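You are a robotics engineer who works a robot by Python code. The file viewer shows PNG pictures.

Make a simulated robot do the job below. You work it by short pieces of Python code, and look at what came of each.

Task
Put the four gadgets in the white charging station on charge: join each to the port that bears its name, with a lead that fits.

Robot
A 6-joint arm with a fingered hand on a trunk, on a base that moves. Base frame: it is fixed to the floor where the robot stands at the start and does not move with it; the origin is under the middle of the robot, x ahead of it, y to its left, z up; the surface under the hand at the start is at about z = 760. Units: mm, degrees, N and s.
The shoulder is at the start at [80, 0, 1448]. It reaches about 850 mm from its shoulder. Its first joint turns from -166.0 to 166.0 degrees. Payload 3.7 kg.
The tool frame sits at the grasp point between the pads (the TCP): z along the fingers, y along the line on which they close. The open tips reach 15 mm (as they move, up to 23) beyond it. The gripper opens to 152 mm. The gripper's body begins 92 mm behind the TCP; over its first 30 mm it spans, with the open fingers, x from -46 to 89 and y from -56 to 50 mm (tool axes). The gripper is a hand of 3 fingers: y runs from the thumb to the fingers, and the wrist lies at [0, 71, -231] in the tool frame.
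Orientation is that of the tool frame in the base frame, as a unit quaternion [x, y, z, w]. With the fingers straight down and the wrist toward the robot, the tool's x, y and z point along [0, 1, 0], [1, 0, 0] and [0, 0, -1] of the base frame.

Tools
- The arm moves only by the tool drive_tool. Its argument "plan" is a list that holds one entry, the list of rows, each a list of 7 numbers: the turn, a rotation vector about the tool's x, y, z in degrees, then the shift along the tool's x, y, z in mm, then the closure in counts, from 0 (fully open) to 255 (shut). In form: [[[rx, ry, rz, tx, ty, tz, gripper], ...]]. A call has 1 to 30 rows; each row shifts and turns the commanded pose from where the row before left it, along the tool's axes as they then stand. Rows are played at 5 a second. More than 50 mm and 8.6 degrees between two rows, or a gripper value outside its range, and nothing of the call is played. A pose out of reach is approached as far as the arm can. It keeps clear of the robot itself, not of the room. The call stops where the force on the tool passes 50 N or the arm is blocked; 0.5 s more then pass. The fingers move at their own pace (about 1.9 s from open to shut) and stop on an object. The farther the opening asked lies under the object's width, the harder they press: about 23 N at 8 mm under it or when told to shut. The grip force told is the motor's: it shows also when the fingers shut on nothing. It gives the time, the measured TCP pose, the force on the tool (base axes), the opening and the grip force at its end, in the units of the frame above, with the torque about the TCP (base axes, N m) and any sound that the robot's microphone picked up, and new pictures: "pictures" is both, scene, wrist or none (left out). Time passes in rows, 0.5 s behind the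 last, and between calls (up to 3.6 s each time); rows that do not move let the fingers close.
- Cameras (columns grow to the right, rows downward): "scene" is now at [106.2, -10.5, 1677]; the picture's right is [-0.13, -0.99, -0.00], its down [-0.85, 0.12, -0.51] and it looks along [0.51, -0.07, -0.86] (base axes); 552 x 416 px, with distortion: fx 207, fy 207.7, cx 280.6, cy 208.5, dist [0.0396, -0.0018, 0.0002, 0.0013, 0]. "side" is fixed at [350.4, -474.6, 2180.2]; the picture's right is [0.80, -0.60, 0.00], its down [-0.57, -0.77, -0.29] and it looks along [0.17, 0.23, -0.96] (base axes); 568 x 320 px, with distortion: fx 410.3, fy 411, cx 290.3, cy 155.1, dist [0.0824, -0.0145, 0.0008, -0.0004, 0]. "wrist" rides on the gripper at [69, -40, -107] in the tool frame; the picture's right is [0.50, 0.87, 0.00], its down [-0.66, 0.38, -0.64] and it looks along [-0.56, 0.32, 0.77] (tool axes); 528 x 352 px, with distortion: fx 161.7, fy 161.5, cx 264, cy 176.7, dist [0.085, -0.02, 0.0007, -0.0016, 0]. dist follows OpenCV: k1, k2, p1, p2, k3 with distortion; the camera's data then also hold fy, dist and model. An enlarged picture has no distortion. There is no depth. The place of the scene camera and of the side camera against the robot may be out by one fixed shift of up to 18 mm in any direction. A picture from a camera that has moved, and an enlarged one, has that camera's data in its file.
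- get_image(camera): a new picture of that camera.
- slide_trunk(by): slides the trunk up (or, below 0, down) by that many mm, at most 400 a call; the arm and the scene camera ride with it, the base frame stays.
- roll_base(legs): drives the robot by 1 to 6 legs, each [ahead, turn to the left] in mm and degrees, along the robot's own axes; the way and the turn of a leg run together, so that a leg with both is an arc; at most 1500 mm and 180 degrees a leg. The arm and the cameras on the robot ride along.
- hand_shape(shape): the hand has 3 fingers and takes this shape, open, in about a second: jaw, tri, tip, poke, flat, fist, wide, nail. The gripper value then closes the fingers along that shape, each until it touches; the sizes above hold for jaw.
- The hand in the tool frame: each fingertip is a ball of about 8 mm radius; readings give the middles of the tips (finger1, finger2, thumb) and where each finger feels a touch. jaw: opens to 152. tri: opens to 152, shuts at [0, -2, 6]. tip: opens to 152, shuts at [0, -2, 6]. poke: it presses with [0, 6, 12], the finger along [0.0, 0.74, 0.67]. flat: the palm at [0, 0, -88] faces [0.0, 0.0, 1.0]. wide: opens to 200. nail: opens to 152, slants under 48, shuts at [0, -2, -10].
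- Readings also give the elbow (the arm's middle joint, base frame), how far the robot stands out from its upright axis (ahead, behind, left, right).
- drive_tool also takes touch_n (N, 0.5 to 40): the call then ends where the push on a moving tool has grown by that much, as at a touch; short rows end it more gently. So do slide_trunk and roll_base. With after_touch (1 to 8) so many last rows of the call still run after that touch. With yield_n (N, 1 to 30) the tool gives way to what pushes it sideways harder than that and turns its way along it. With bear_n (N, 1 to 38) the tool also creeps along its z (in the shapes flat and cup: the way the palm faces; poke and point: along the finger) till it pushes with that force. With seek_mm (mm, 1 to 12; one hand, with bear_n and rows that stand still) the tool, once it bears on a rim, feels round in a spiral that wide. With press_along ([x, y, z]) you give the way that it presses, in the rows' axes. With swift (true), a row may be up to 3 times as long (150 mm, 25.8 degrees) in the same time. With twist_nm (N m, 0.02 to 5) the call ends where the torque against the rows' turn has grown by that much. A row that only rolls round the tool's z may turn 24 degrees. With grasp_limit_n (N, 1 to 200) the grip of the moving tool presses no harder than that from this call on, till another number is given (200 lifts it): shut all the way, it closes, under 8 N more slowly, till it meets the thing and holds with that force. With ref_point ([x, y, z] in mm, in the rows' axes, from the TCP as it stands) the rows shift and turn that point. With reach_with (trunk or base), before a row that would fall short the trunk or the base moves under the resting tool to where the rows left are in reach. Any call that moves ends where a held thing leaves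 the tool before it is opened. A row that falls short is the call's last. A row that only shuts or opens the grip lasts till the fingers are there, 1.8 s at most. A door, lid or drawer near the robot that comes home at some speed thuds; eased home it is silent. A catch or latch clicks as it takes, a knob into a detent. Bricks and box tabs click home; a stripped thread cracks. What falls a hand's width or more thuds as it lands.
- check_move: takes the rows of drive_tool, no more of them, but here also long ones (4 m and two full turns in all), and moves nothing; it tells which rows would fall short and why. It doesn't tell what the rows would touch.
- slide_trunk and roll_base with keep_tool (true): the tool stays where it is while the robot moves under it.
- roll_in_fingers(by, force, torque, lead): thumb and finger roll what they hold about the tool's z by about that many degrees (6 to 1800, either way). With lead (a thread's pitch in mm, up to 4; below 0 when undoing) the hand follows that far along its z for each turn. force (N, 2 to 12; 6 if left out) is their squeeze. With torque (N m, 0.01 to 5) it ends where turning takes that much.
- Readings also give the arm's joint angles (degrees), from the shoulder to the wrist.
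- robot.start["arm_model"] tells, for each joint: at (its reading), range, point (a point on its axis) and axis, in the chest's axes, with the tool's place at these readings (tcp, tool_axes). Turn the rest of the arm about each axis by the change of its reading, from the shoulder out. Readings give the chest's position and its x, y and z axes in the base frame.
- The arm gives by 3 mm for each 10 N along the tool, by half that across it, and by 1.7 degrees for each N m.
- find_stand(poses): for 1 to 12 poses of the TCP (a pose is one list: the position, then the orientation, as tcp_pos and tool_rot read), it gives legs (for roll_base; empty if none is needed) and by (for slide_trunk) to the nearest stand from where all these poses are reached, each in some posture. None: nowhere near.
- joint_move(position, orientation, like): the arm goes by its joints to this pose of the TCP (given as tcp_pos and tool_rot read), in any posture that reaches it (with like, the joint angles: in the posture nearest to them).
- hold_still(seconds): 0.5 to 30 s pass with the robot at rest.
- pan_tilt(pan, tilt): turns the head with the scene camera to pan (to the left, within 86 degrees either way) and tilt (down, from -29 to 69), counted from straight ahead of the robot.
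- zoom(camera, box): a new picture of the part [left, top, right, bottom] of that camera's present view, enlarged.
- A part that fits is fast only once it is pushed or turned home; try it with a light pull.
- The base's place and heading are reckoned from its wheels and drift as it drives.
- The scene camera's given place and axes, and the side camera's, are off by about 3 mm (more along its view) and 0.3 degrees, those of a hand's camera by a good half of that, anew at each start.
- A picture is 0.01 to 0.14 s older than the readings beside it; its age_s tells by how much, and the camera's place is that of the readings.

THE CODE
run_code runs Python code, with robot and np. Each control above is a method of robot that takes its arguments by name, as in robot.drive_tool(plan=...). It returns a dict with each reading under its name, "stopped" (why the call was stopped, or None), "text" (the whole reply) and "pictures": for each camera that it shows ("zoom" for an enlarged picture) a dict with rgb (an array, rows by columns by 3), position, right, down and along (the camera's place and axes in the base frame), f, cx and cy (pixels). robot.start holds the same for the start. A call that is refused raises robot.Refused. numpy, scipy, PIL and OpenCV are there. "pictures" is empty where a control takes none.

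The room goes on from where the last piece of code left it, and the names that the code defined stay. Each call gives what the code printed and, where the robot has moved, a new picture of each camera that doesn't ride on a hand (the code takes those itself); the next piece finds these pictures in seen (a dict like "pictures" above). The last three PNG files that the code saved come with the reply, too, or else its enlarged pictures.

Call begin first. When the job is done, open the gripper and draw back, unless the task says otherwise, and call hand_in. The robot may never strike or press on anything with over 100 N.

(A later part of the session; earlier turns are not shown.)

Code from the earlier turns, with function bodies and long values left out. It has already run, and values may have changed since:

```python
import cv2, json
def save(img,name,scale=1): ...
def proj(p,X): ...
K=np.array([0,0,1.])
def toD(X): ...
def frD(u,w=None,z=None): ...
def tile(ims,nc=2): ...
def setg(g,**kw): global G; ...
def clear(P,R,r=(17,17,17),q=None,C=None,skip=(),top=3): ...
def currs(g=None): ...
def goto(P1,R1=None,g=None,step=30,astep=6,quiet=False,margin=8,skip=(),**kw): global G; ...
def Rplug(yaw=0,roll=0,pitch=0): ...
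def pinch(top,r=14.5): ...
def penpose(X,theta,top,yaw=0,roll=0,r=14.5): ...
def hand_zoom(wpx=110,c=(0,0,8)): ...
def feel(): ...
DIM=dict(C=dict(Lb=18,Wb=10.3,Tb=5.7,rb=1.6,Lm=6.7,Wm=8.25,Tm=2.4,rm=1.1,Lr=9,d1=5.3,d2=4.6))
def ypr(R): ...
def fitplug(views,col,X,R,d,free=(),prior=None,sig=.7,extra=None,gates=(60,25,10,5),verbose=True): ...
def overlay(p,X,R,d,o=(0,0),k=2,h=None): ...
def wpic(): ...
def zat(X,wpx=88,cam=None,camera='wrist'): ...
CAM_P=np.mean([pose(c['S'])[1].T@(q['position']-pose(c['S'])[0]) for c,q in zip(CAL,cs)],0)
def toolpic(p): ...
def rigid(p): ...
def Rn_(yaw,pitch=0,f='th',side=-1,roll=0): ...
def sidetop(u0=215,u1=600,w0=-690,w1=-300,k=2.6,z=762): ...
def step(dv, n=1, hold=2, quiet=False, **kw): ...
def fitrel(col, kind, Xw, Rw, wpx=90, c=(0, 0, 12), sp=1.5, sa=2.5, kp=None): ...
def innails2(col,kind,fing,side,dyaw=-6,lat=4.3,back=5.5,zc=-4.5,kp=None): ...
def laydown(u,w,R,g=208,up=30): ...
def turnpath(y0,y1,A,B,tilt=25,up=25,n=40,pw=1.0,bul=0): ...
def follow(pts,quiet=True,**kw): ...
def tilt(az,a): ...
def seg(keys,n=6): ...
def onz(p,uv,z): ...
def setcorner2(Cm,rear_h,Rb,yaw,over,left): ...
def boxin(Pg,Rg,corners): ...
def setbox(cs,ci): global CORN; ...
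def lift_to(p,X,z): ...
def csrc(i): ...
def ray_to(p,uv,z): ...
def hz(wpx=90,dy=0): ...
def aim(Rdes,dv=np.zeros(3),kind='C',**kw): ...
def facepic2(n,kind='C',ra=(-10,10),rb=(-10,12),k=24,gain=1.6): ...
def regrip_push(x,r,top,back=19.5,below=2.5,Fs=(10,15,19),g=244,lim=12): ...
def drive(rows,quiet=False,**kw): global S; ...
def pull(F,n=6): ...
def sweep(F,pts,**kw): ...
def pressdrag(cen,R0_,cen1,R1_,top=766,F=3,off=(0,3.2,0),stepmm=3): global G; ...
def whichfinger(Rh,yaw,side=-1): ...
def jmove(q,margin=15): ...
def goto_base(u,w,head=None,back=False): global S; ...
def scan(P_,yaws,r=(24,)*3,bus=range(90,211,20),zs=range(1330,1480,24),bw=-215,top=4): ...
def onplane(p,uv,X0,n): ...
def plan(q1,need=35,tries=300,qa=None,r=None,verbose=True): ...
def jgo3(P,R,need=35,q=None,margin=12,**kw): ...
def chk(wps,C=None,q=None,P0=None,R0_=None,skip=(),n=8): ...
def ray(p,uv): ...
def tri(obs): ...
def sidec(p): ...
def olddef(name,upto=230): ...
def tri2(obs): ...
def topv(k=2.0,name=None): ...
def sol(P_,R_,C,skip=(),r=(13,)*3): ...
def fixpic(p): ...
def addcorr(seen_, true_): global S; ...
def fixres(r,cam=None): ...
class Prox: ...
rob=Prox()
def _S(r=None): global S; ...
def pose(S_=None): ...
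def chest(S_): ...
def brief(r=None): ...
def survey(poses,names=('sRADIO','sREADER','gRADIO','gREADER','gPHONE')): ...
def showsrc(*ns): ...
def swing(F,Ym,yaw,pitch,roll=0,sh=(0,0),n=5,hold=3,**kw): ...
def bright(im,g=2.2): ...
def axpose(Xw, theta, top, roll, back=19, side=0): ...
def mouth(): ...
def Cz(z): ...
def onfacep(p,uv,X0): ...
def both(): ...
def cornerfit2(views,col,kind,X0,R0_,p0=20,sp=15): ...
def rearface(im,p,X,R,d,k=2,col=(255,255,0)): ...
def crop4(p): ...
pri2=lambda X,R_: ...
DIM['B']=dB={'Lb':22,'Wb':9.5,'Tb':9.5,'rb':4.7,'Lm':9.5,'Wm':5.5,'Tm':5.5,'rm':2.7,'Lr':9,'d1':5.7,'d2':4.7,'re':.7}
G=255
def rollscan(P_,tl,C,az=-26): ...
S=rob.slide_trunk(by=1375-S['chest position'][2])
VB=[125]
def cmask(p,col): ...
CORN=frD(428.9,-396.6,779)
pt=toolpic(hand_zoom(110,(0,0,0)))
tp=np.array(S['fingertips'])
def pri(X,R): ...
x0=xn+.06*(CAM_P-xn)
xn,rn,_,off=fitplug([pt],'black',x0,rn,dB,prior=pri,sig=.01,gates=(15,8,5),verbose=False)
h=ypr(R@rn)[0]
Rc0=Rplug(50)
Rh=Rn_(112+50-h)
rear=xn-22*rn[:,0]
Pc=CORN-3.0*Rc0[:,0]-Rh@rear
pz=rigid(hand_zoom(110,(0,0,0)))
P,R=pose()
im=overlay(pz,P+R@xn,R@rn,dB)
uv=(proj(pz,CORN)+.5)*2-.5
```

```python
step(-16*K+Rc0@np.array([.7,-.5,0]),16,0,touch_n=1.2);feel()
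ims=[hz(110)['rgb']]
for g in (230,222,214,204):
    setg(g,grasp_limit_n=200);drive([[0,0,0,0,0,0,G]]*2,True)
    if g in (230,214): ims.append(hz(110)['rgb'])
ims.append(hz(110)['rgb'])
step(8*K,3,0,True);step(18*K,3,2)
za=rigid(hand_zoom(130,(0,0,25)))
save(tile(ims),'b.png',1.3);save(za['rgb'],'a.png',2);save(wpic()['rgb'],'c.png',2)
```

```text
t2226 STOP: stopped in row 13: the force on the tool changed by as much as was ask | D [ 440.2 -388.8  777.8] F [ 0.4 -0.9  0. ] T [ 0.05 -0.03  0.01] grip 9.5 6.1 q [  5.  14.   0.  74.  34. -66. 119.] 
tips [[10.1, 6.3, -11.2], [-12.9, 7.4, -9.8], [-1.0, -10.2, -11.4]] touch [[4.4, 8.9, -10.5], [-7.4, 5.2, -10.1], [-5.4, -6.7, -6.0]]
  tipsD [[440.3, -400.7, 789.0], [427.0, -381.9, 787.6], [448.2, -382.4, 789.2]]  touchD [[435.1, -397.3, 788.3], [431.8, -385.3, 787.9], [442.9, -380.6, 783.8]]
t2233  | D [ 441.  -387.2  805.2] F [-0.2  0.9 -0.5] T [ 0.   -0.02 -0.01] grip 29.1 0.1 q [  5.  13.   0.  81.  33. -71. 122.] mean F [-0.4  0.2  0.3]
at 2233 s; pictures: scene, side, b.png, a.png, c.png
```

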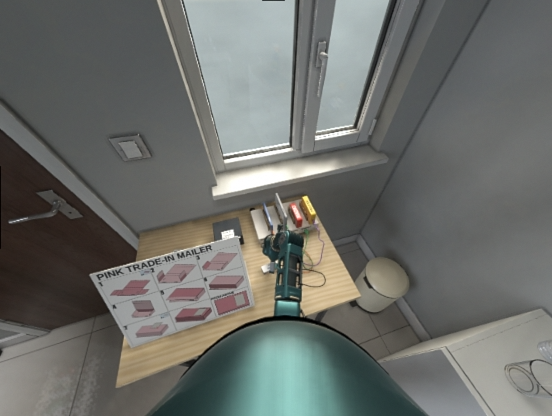

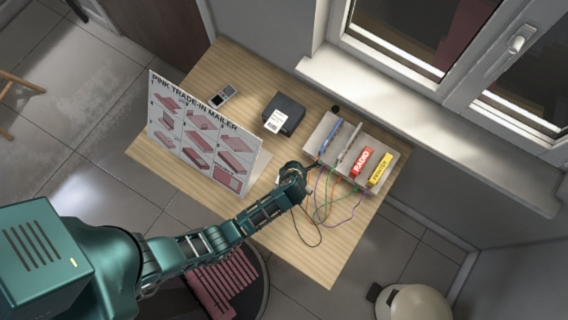

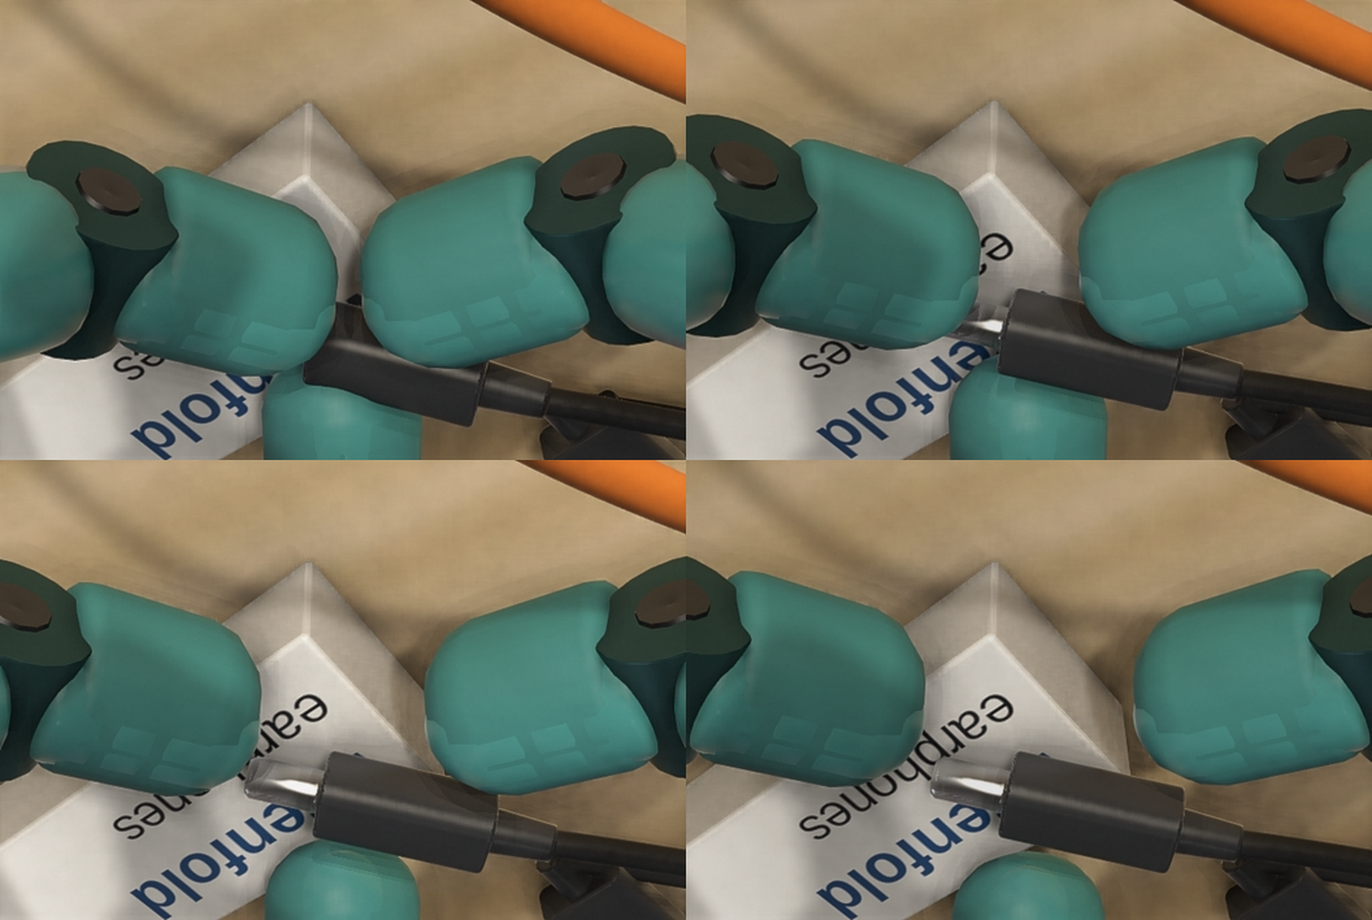

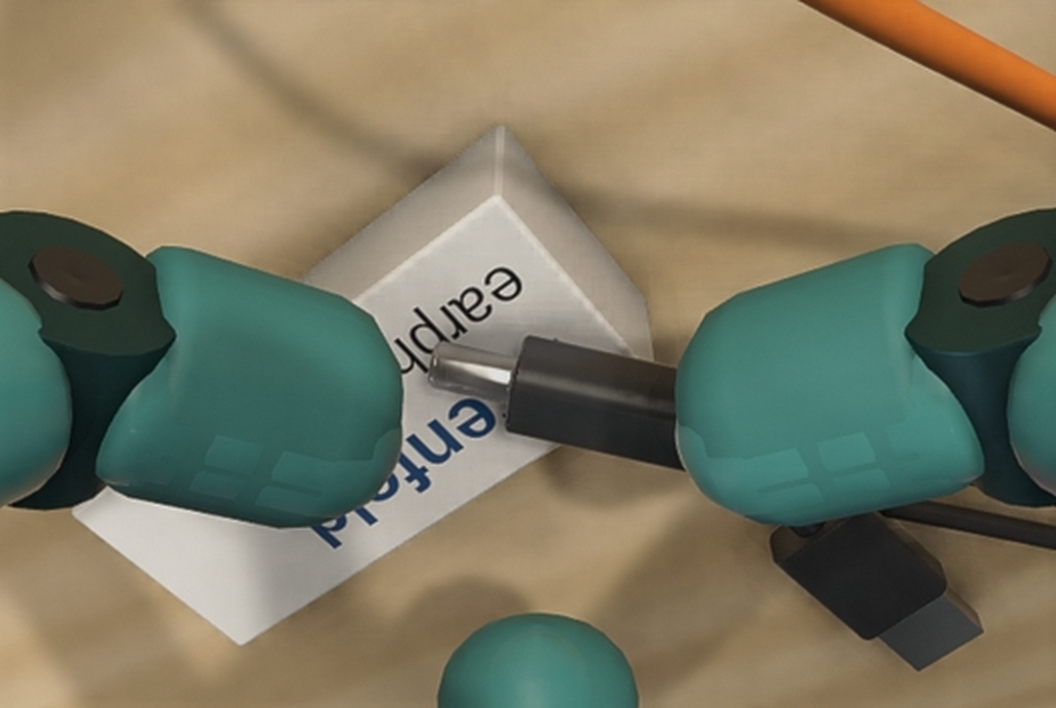

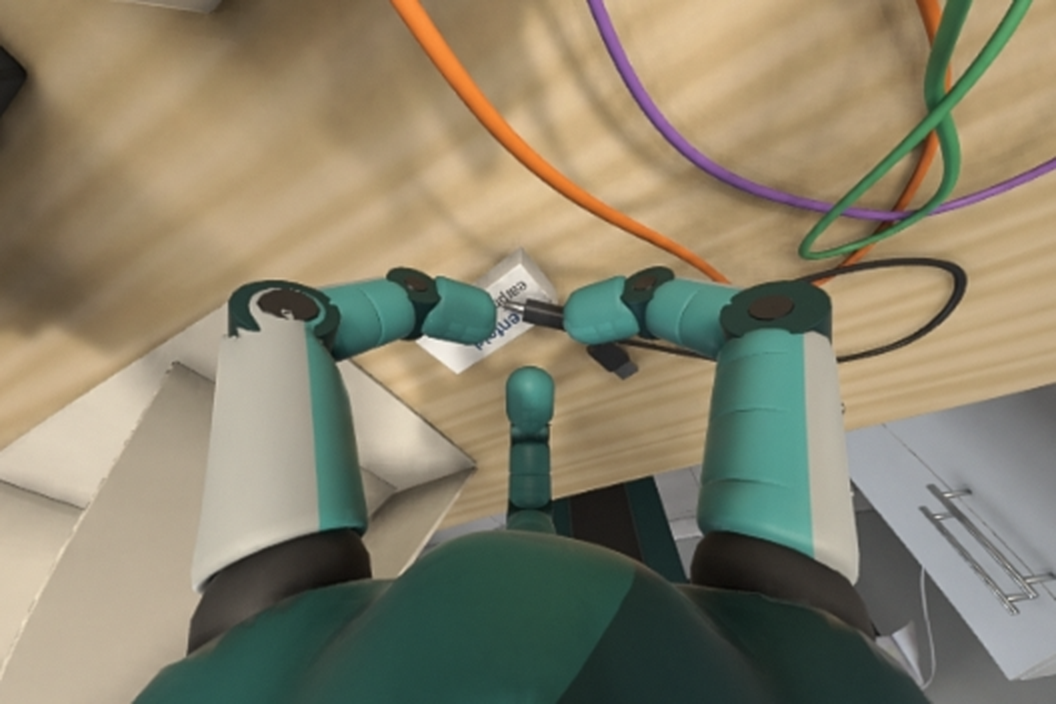

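```python
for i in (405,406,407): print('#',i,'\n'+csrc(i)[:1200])
step(25*K+Rc0@np.array([8,0,0]),3,3)
zb=rigid(zat(frD(434,-390,783),90))
VB[0]=110
Xc,Rc,off,im=cornerfit2([za,zb],'black','B',CORN+19*Rc0[:,0]+4.5*K,Rc0,p0=3,sp=6)
save(im,'a.png',1.2);topv(2,'b.png')
```

```text
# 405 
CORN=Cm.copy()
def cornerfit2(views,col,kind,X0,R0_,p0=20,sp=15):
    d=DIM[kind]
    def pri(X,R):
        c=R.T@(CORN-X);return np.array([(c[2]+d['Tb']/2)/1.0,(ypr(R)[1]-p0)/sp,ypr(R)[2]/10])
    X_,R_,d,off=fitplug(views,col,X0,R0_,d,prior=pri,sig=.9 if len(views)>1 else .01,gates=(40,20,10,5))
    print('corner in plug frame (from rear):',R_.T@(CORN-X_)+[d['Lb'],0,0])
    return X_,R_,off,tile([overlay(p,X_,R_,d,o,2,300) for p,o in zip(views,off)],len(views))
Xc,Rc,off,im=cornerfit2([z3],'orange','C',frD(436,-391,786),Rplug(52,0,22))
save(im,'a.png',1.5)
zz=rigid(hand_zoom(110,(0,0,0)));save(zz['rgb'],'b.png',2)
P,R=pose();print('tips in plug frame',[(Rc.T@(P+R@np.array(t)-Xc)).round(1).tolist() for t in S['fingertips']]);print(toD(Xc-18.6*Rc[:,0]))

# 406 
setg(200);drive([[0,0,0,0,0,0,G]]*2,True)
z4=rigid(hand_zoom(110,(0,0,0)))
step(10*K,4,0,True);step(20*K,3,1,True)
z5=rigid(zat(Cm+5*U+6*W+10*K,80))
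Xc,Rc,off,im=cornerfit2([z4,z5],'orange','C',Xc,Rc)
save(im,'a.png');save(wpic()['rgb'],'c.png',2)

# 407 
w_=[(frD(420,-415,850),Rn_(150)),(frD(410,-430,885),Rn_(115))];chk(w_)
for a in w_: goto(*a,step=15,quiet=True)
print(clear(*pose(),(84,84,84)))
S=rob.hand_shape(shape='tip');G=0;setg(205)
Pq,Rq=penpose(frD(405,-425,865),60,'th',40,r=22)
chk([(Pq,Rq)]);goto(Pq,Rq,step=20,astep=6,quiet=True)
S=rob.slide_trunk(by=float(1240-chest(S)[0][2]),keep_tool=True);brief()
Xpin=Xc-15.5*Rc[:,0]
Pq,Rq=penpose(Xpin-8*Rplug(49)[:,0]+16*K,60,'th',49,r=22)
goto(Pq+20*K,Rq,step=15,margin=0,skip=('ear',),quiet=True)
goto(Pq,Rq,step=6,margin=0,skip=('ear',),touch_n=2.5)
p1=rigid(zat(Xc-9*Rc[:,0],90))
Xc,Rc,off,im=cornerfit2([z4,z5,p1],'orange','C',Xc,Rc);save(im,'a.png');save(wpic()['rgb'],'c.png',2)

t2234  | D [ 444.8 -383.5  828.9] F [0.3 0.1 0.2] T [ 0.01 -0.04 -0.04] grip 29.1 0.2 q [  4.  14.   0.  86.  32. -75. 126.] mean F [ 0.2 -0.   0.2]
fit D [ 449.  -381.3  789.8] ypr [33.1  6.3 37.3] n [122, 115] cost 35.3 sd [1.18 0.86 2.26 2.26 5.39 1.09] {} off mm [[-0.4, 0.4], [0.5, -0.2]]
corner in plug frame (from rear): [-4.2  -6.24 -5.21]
at 2234 s; pictures: scene, side, a.png, b.png
```

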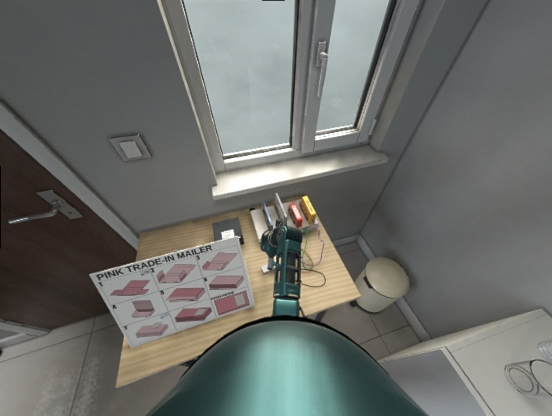

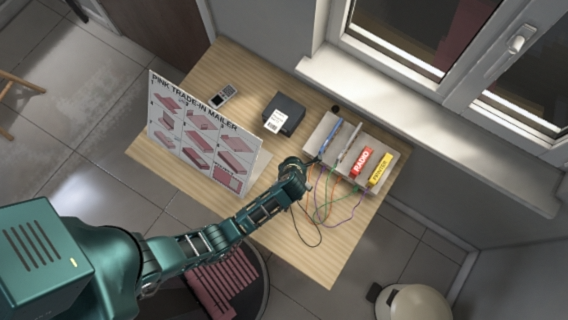

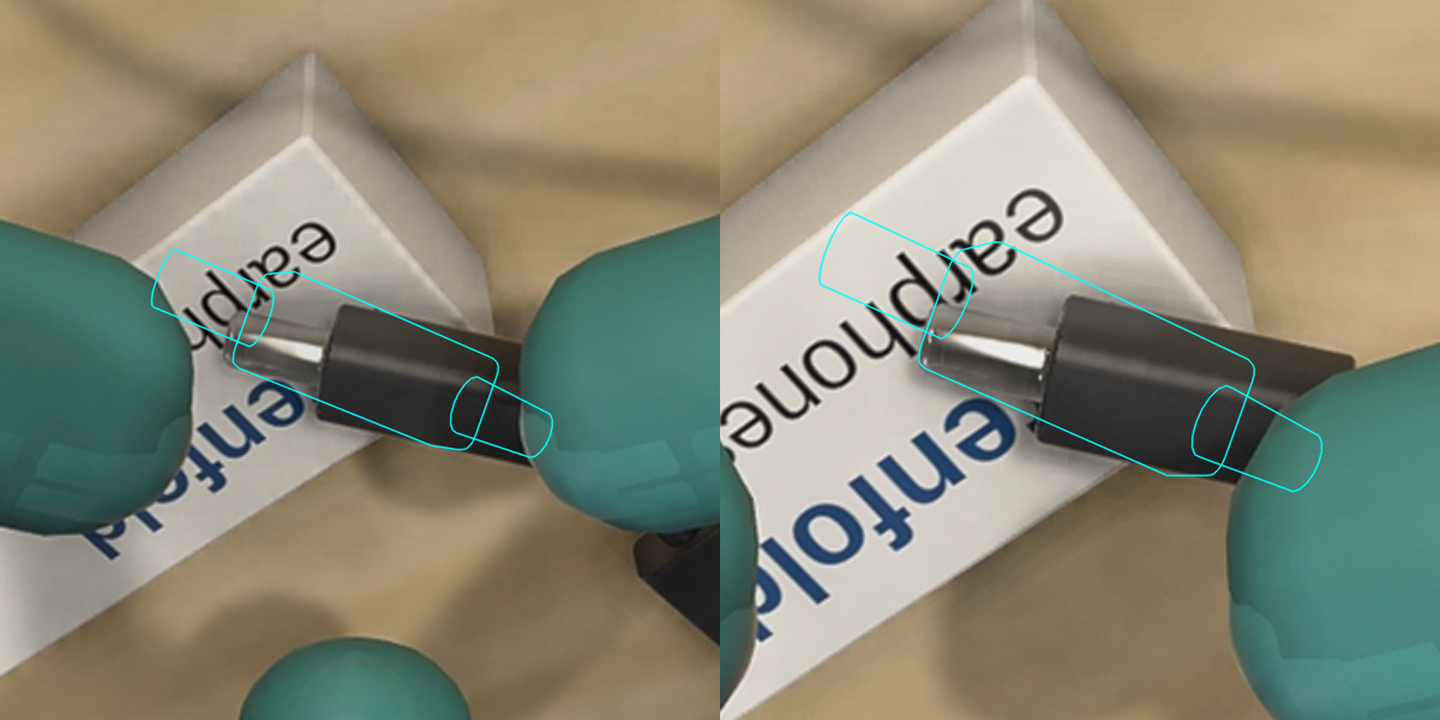

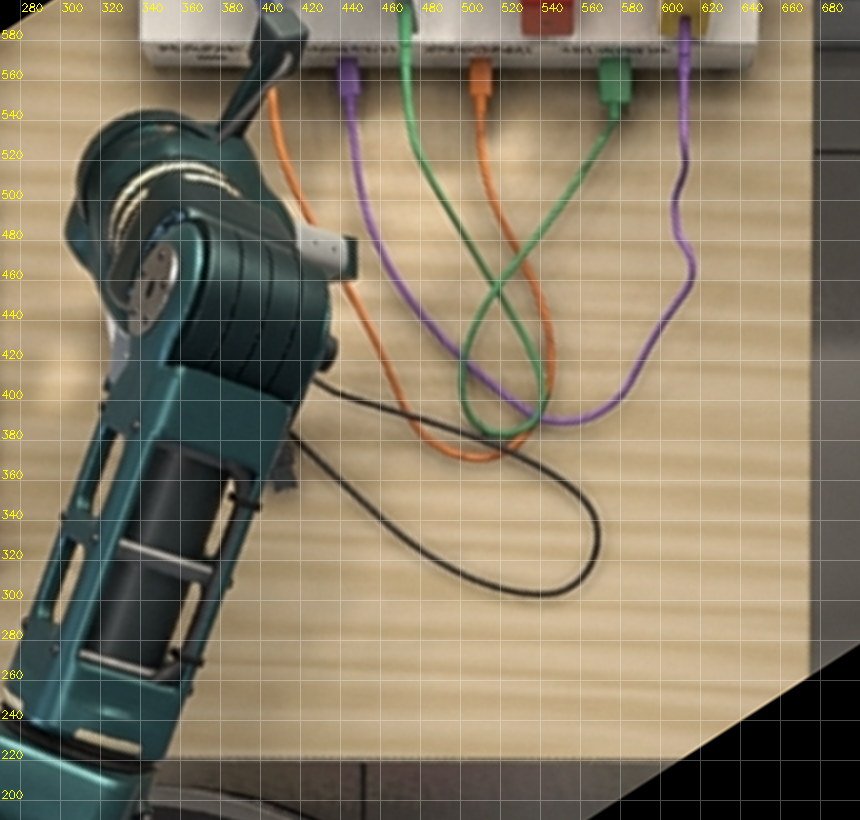

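```python
X0=onz(za,np.array([517,384])/2,783.5);print(toD(X0))
def cornerfit3(views,X0,R0_,p0=0,sp=5,gates=(8,5,4),kind='B'):
    d=DIM[kind]
    def pri(X,R):
        c=R.T@(CORN-X);return np.array([(c[2]+d['Tb']/2)/.7,(ypr(R)[1]-p0)/sp,ypr(R)[2]/3])
    X_,R_,d,off=fitplug(views,'black',X0,R0_,d,prior=pri,sig=.7 if len(views)>1 else .01,gates=gates)
    print('corner in plug frame (from rear):',R_.T@(CORN-X_)+[d['Lb'],0,0])
    return X_,R_,off,tile([overlay(p,X_,R_,d,o,2,300) for p,o in zip(views,off)],len(views))
VB[0]=95
Xc,Rc,off,im=cornerfit3([za,zb],X0,Rplug(48));save(im,'a.png',1.2)
w_=[(frD(430,-420,870),Rn_(122)),(frD(410,-480,900),Rn_(115))];chk(w_)
for a in w_: goto(*a,step=15,quiet=True)
print(clear(*pose(),(84,84,84)))
S=rob.hand_shape(shape='tip');G=0;setg(205)
save(sidetop(280,520,-600,-300,3.2),'b.png');save(wpic()['rgb'],'c.png',2)
```

```text
[ 438.14 -382.31  783.5 ]
fit D [ 438.7 -383.   783.7] ypr [47.5  0.6  1.1] n [87, 118] cost 5.1 sd [0.89 0.56 1.26 2.38 3.76 2.05] {} off mm [[-0.6, 0.4], [0.6, -0.4]]
corner in plug frame (from rear): [ 5.29 -2.01 -4.47]
[ 430. -420.  870.] [ 10  14   0  94  33 -85 126] m 30 jump 1 (51.2, 'reader', 'cam')
[ 410. -480.  900.] [ 18  16   0  97  34 -91 128] m 24 jump 1 (78.1, 'o2', 'th')
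[(61.9, 'g1', 'th'), (72.0, 'o2', 'th'), (73.6, 'reader', 'th')]
at 2241 s; pictures: scene, side, a.png, b.png, c.png
```

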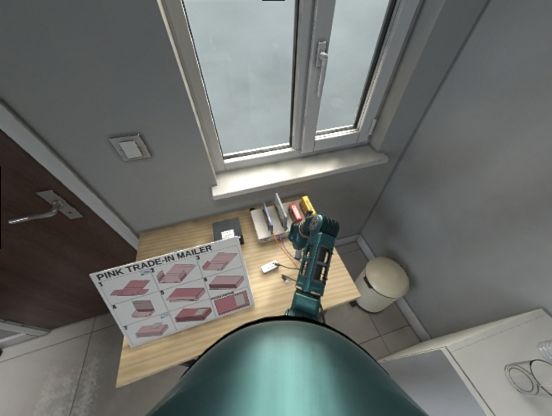

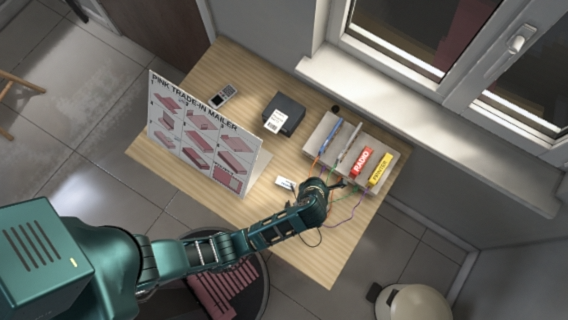

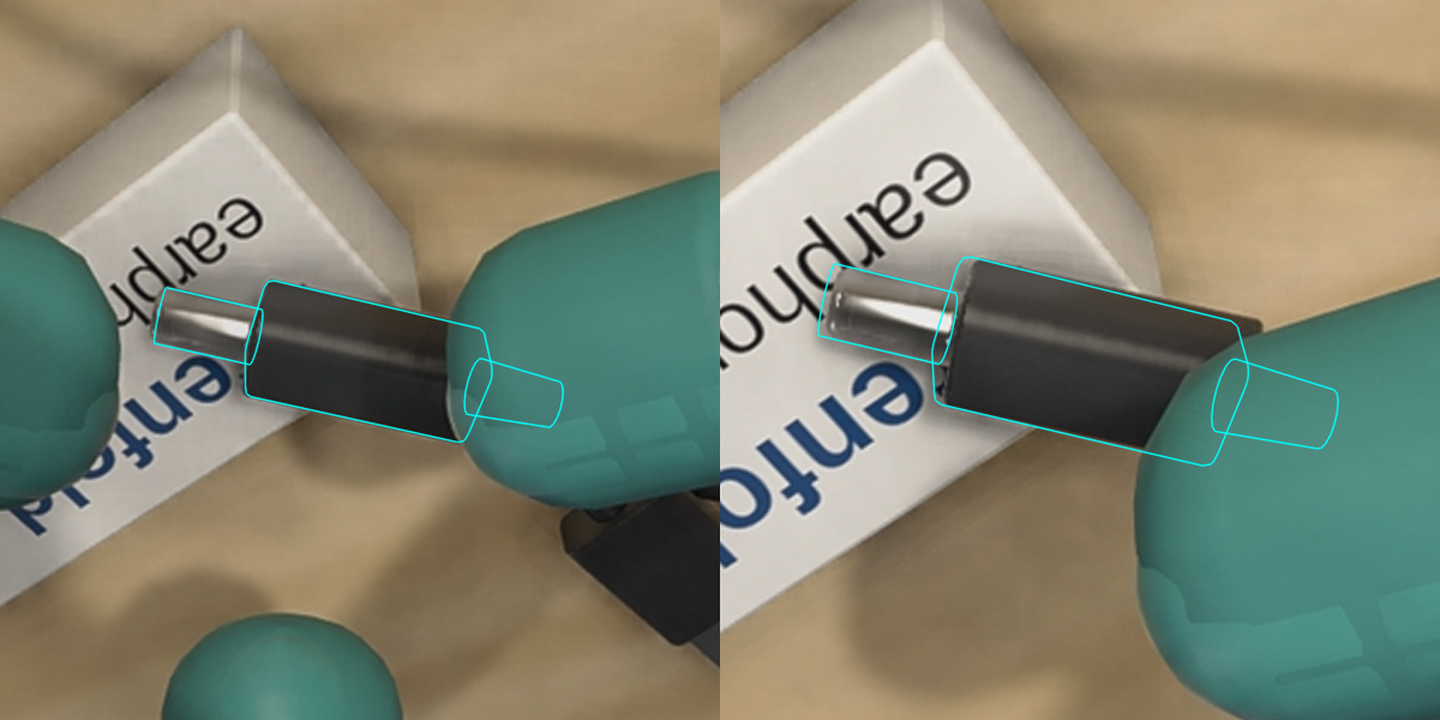

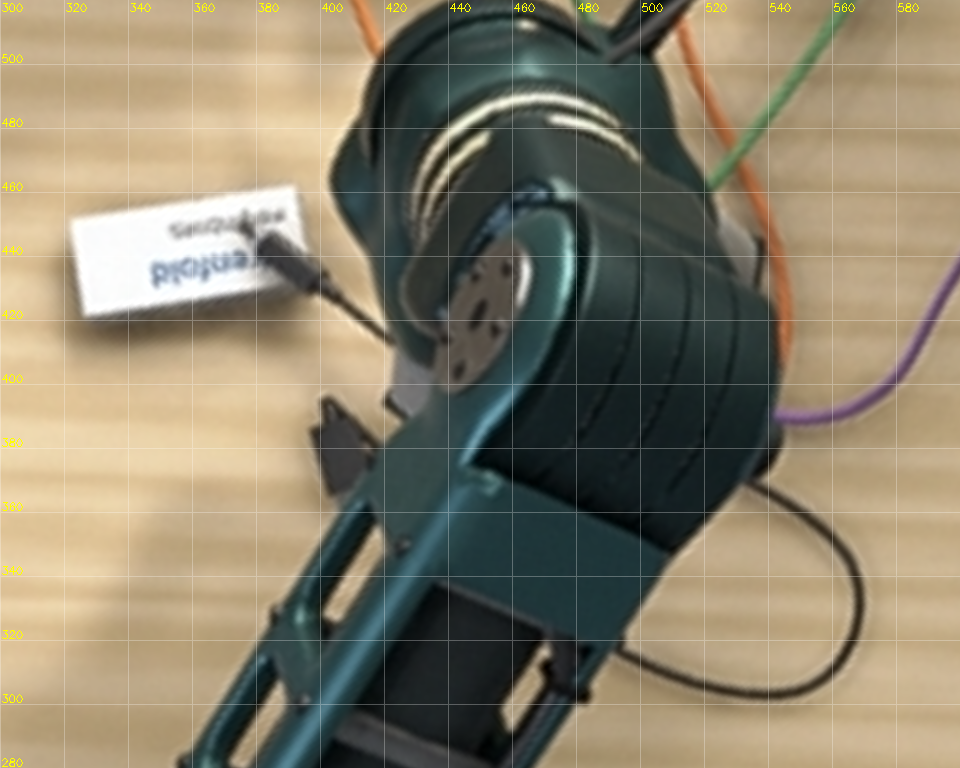

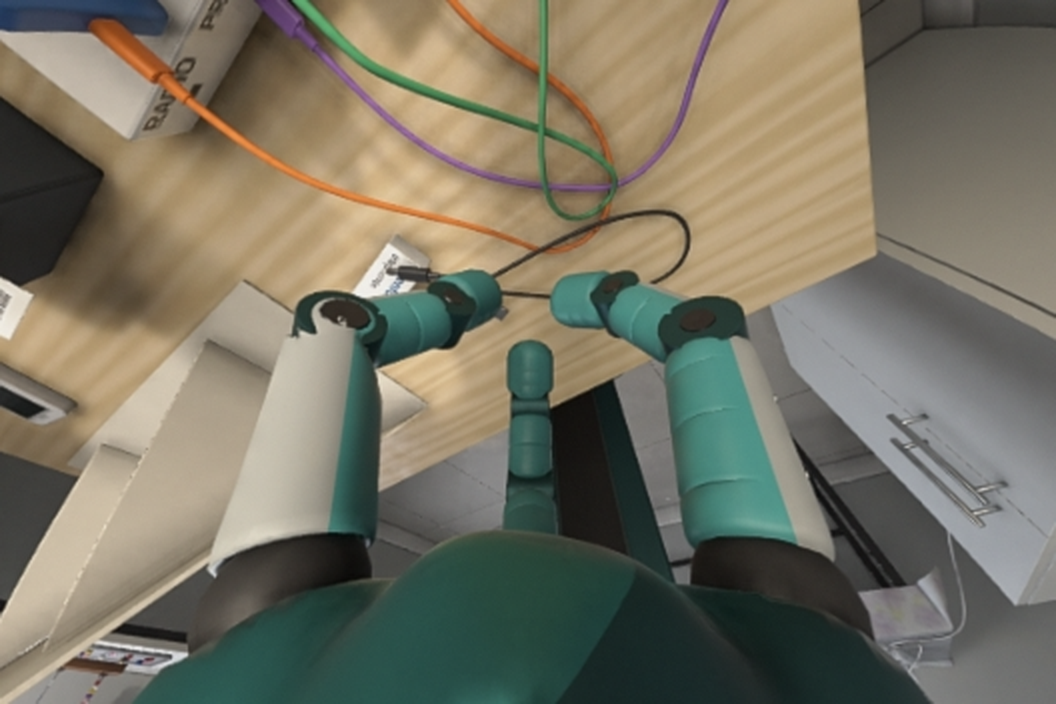

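```python
Pq,Rq=penpose(frD(405,-430,870),60,'th',40,r=22)
chk([(Pq,Rq)]);goto(Pq,Rq,step=20,astep=6,quiet=True)
S=rob.slide_trunk(by=float(1240-chest(S)[0][2]),keep_tool=True);brief()
Xpin=Xc-18.5*Rc[:,0];hd=47.5
Pq,Rq=penpose(Xpin-8*Rplug(hd)[:,0]+16*K,64,'th',hd,r=22)
goto(Pq+20*K,Rq,step=15,margin=0,skip=('ear',),quiet=True)
goto(Pq,Rq,step=6,margin=0,skip=('ear',),touch_n=2.5)
p1=rigid(zat(Xc-9*Rc[:,0],90))
Xc,Rc,off,im=cornerfit3([za,zb,p1],Xc,Rc,gates=(12,8,4));save(im,'a.png');save(wpic()['rgb'],'c.png',2)
```

```text
[ 405. -430.  883.] [ 40  13   0  60  98 -98  73] m 17 jump 11 (92.0, 'ear', 'f2')
t2246  | D [ 406.1 -430.2  883.7] F [-0.7  0.5  0.3] T [ 0.01 -0.01 -0.01] grip 29.4 0.1 q [ 40.   9.   0.  95. 101. -93. 105.] 
t2248  | D [ 418.5 -404.2  812.4] F [ 0.7 -0.6 -0.6] T [ 0.02 -0.03  0.  ] grip 29.4 0.0 q [  35.   13.    0.   70.  103. -100.   86.] 
fit D [ 438.5 -383.1  783.2] ypr [48.2 -0.1  0.1] n [87, 118, 83] cost 8.3 sd [0.52 0.5  0.7  2.31 2.07 1.24] {} off mm [[-0.7, 0.5], [0.5, -0.3], [0.4, -0.0]]
corner in plug frame (from rear): [ 5.49 -1.86 -4.25]
at 2248 s; pictures: scene, side, a.png, c.png
```

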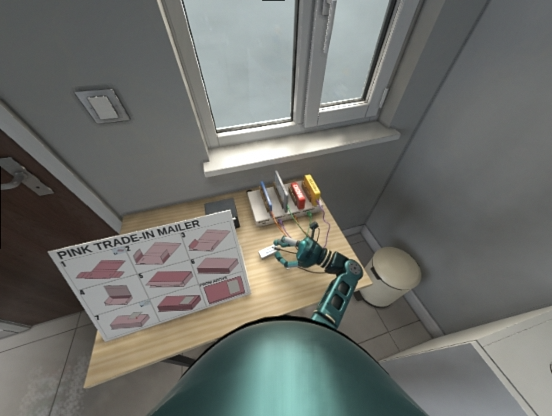

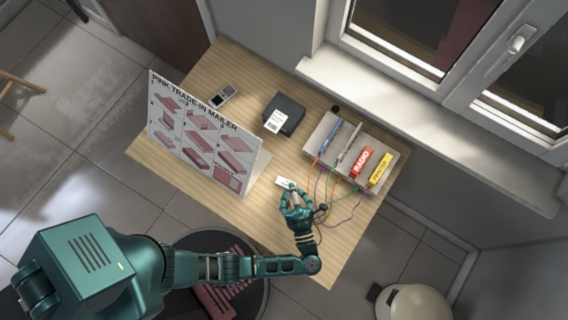

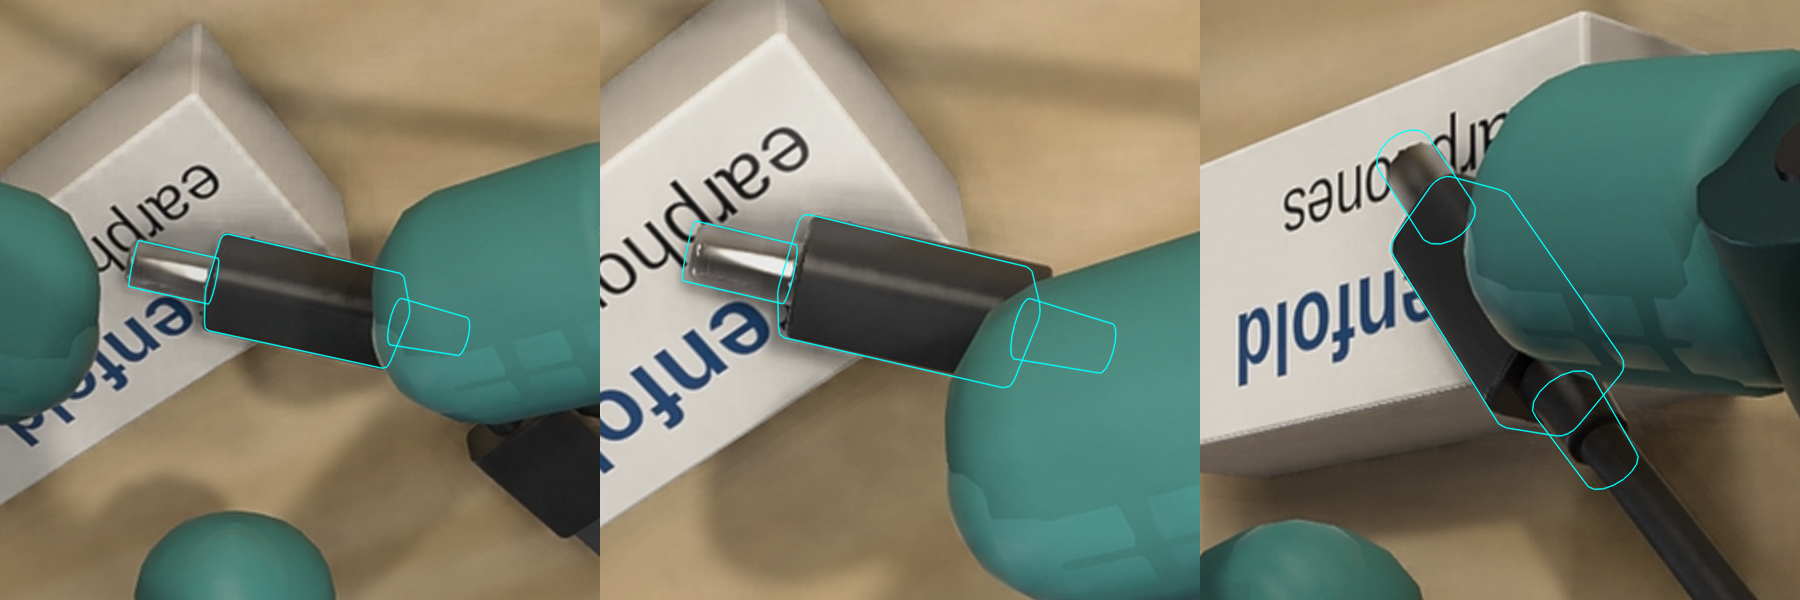

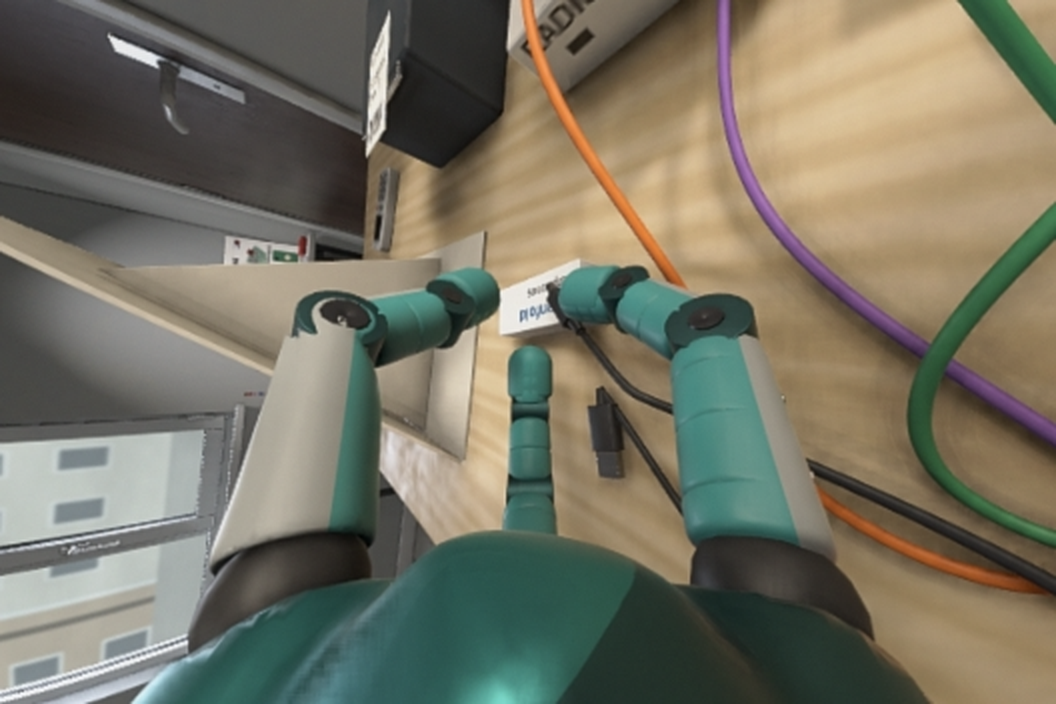

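```python
hd=48;Xpin=Xc-18.0*Rc[:,0];Xpin[2]=780.0
Pg,Rg=penpose(Xpin,63,'th',hd,r=13)
print(clear(Pg,Rg,currs(),None,None,('ear',))[:3] if False else clear(Pg,Rg,currs(),skip=('ear',))[:3])
goto(Pg+8*K-3*Rg[:,2],Rg,step=5,margin=0,skip=('ear',),touch_n=2.5,quiet=True)
goto(Pg,Rg,step=2,margin=0,skip=('ear',),touch_n=2.5);step([0,0,0],hold=3)
VB[0]=95
x,r,pt,im=fitrel('black','B',Xc,Rc);e=r.T@(pinch('th',13)-x);print('pinch in plug frame',e,'ypr',ypr(pose()[1]@r));save(im,'a.png');feel()
save(bright(pt['rgb'],1.8),'b.png',2)
```

```text
[(7.6, 'desk', 'f2'), (87.6, 'signfoot', 'f2'), (91.2, 'p1', 'f1')]
t2251  | D [ 427.5 -398.8  788.5] F [0.4 0.3 0.2] T [0.02 0.02 0.01] grip 29.4 0.0 q [  34.   14.    0.   64.  101. -100.   80.] 
t2252  | D [ 427.4 -398.6  788.5] F [-0.1 -0.4 -0.2] T [-0.04 -0.01  0.01] grip 29.4 0.0 q [  34.   14.    0.   64.  101. -100.   80.] mean F [ 0.2 -0.   0.3]
pinch in plug frame [-18.56  -0.39  -3.77] ypr [50.16  0.47  0.94]
tips [[20.0, 10.4, 5.8], [-19.6, 11.9, 6.2], [0.2, -23.2, 6.6]] touch None
  tipsD [[442.5, -411.8, 776.6], [413.0, -385.4, 775.0], [438.6, -386.6, 806.1]]  touchD []
at 2252 s; pictures: scene, side, a.png, b.png
```

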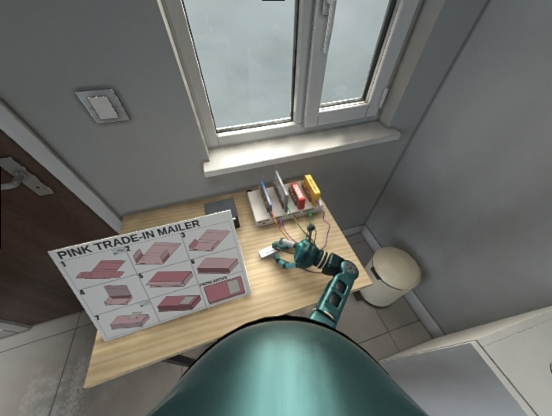

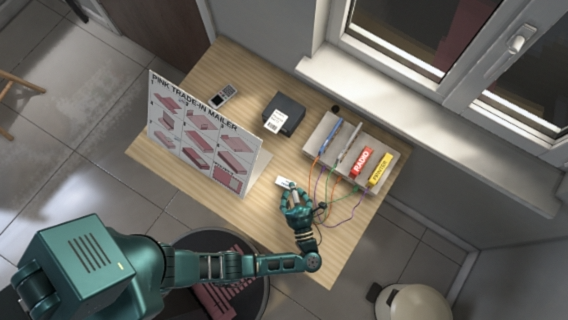

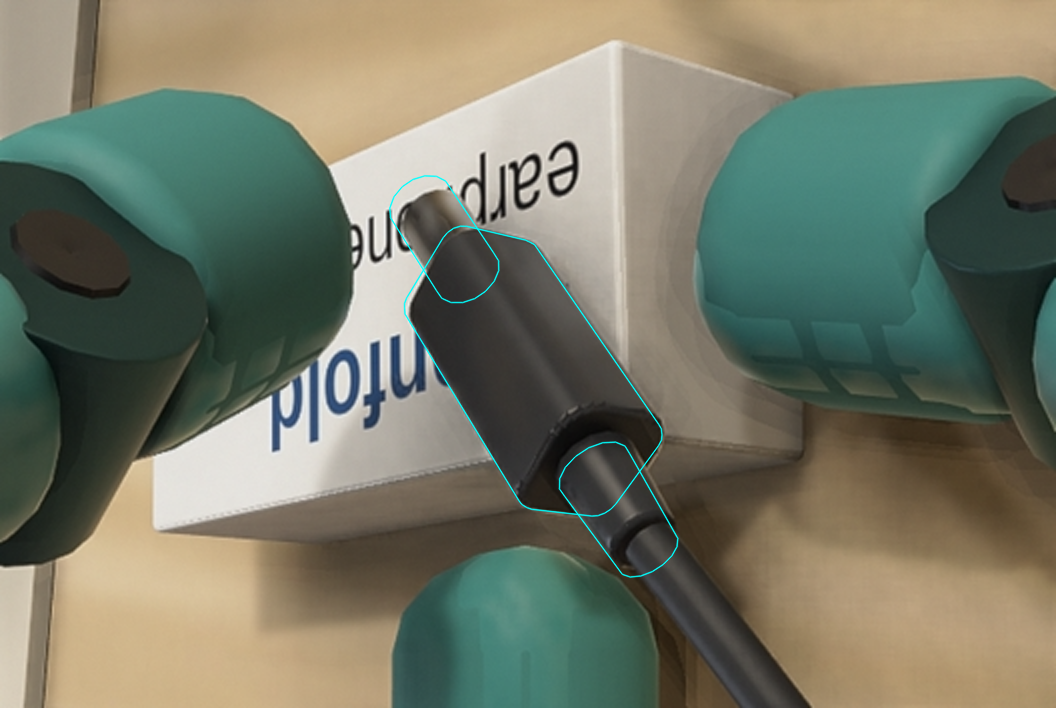

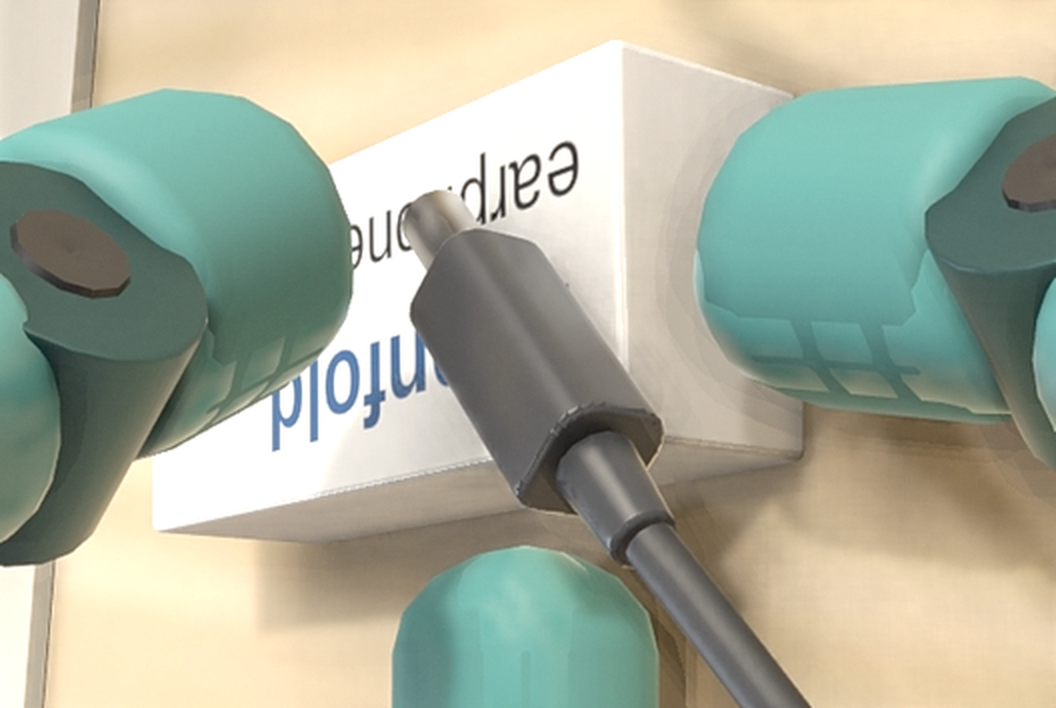

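```python
Rp=Rplug(49);step(Rp@np.array([.6,.3,0.4]),1,2,True)
setg(244,grasp_limit_n=8);drive([[0,0,0,0,0,0,G]]*4);feel()
if S['grip_force']<5 or not all(S['touch'] or [0]): setg(255,grasp_limit_n=8);drive([[0,0,0,0,0,0,G]]*4);feel()
i1=hz(90)
step(10*K+Rp@np.array([-2,0,0]),4,2);feel()
setg(max(G,248),grasp_limit_n=11);drive([[0,0,0,0,0,0,G]]*5);feel()
P,R=pose();goto(P+[0,0,30]+Rp@np.array([3,0,0]),R,step=6,margin=0,quiet=True)
pz=hz(90);pt=toolpic(pz)
save(bright(i1['rgb'],1.5),'a.png',2);save(bright(pz['rgb'],1.6),'b.png',2)
```

```text
t2254  | D [ 425.8 -398.4  790.2] F [-0.4  0.   0.2] T [ 0.03  0.04 -0.01] grip 13.1 8.1 q [  34.   14.    0.   64.  101. -100.   80.] mean F [-0.2  0.2  0.7]
tips [[10.8, 6.0, 3.0], [-9.9, 6.1, 5.5], [0.0, -11.1, 3.5]] touch [[4.6, 3.7, 4.1], [-4.5, 4.0, 4.7], [0.7, -5.1, 5.9]]
  tipsD [[433.7, -405.7, 783.5], [419.9, -390.1, 782.2], [431.3, -392.3, 798.5]]  touchD [[430.5, -400.0, 785.0], [424.1, -393.6, 784.5], [431.4, -393.2, 792.1]]
t2256  | D [ 425.4 -398.5  798.7] F [ 0.5 -0.2 -0.7] T [ 0.02 -0.03  0.  ] grip 13.0 7.5 q [ 34.  14.   0.  68. 102. -99.  83.] mean F [ 0.1  0.2 -0. ]
tips [[10.8, 6.0, 3.0], [-9.9, 6.1, 5.5], [0.0, -11.1, 3.5]] touch [[4.2, 4.2, 4.9], [-4.9, 3.9, 4.3], [1.0, -4.6, 4.6]]
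  tipsD [[433.4, -405.8, 792.0], [419.5, -390.3, 790.7], [430.9, -392.5, 807.0]]  touchD [[430.2, -399.6, 792.7], [423.2, -393.7, 793.3], [430.3, -394.6, 800.7]]
t2258  | D [ 425.3 -398.6  798.6] F [-0.1  0.1 -0.2] T [-0.02  0.02  0.02] grip 12.5 10.7 q [ 34.  14.   0.  68. 102. -99.  83.] mean F [-0.3  0.  -0.1]
tips [[9.9, 6.1, 4.5], [-9.9, 6.1, 5.5], [0.5, -9.9, 3.1]] touch [[4.3, 3.4, 4.5], [-5.6, 3.6, 4.0], [0.7, -5.6, 5.3]]
  tipsD [[433.4, -404.3, 791.1], [419.4, -390.4, 790.6], [430.5, -393.5, 806.0]]  touchD [[430.1, -399.7, 793.5], [422.4, -393.4, 793.6], [430.7, -393.7, 801.2]]
at 2259 s; pictures: scene, side, a.png, b.png
```

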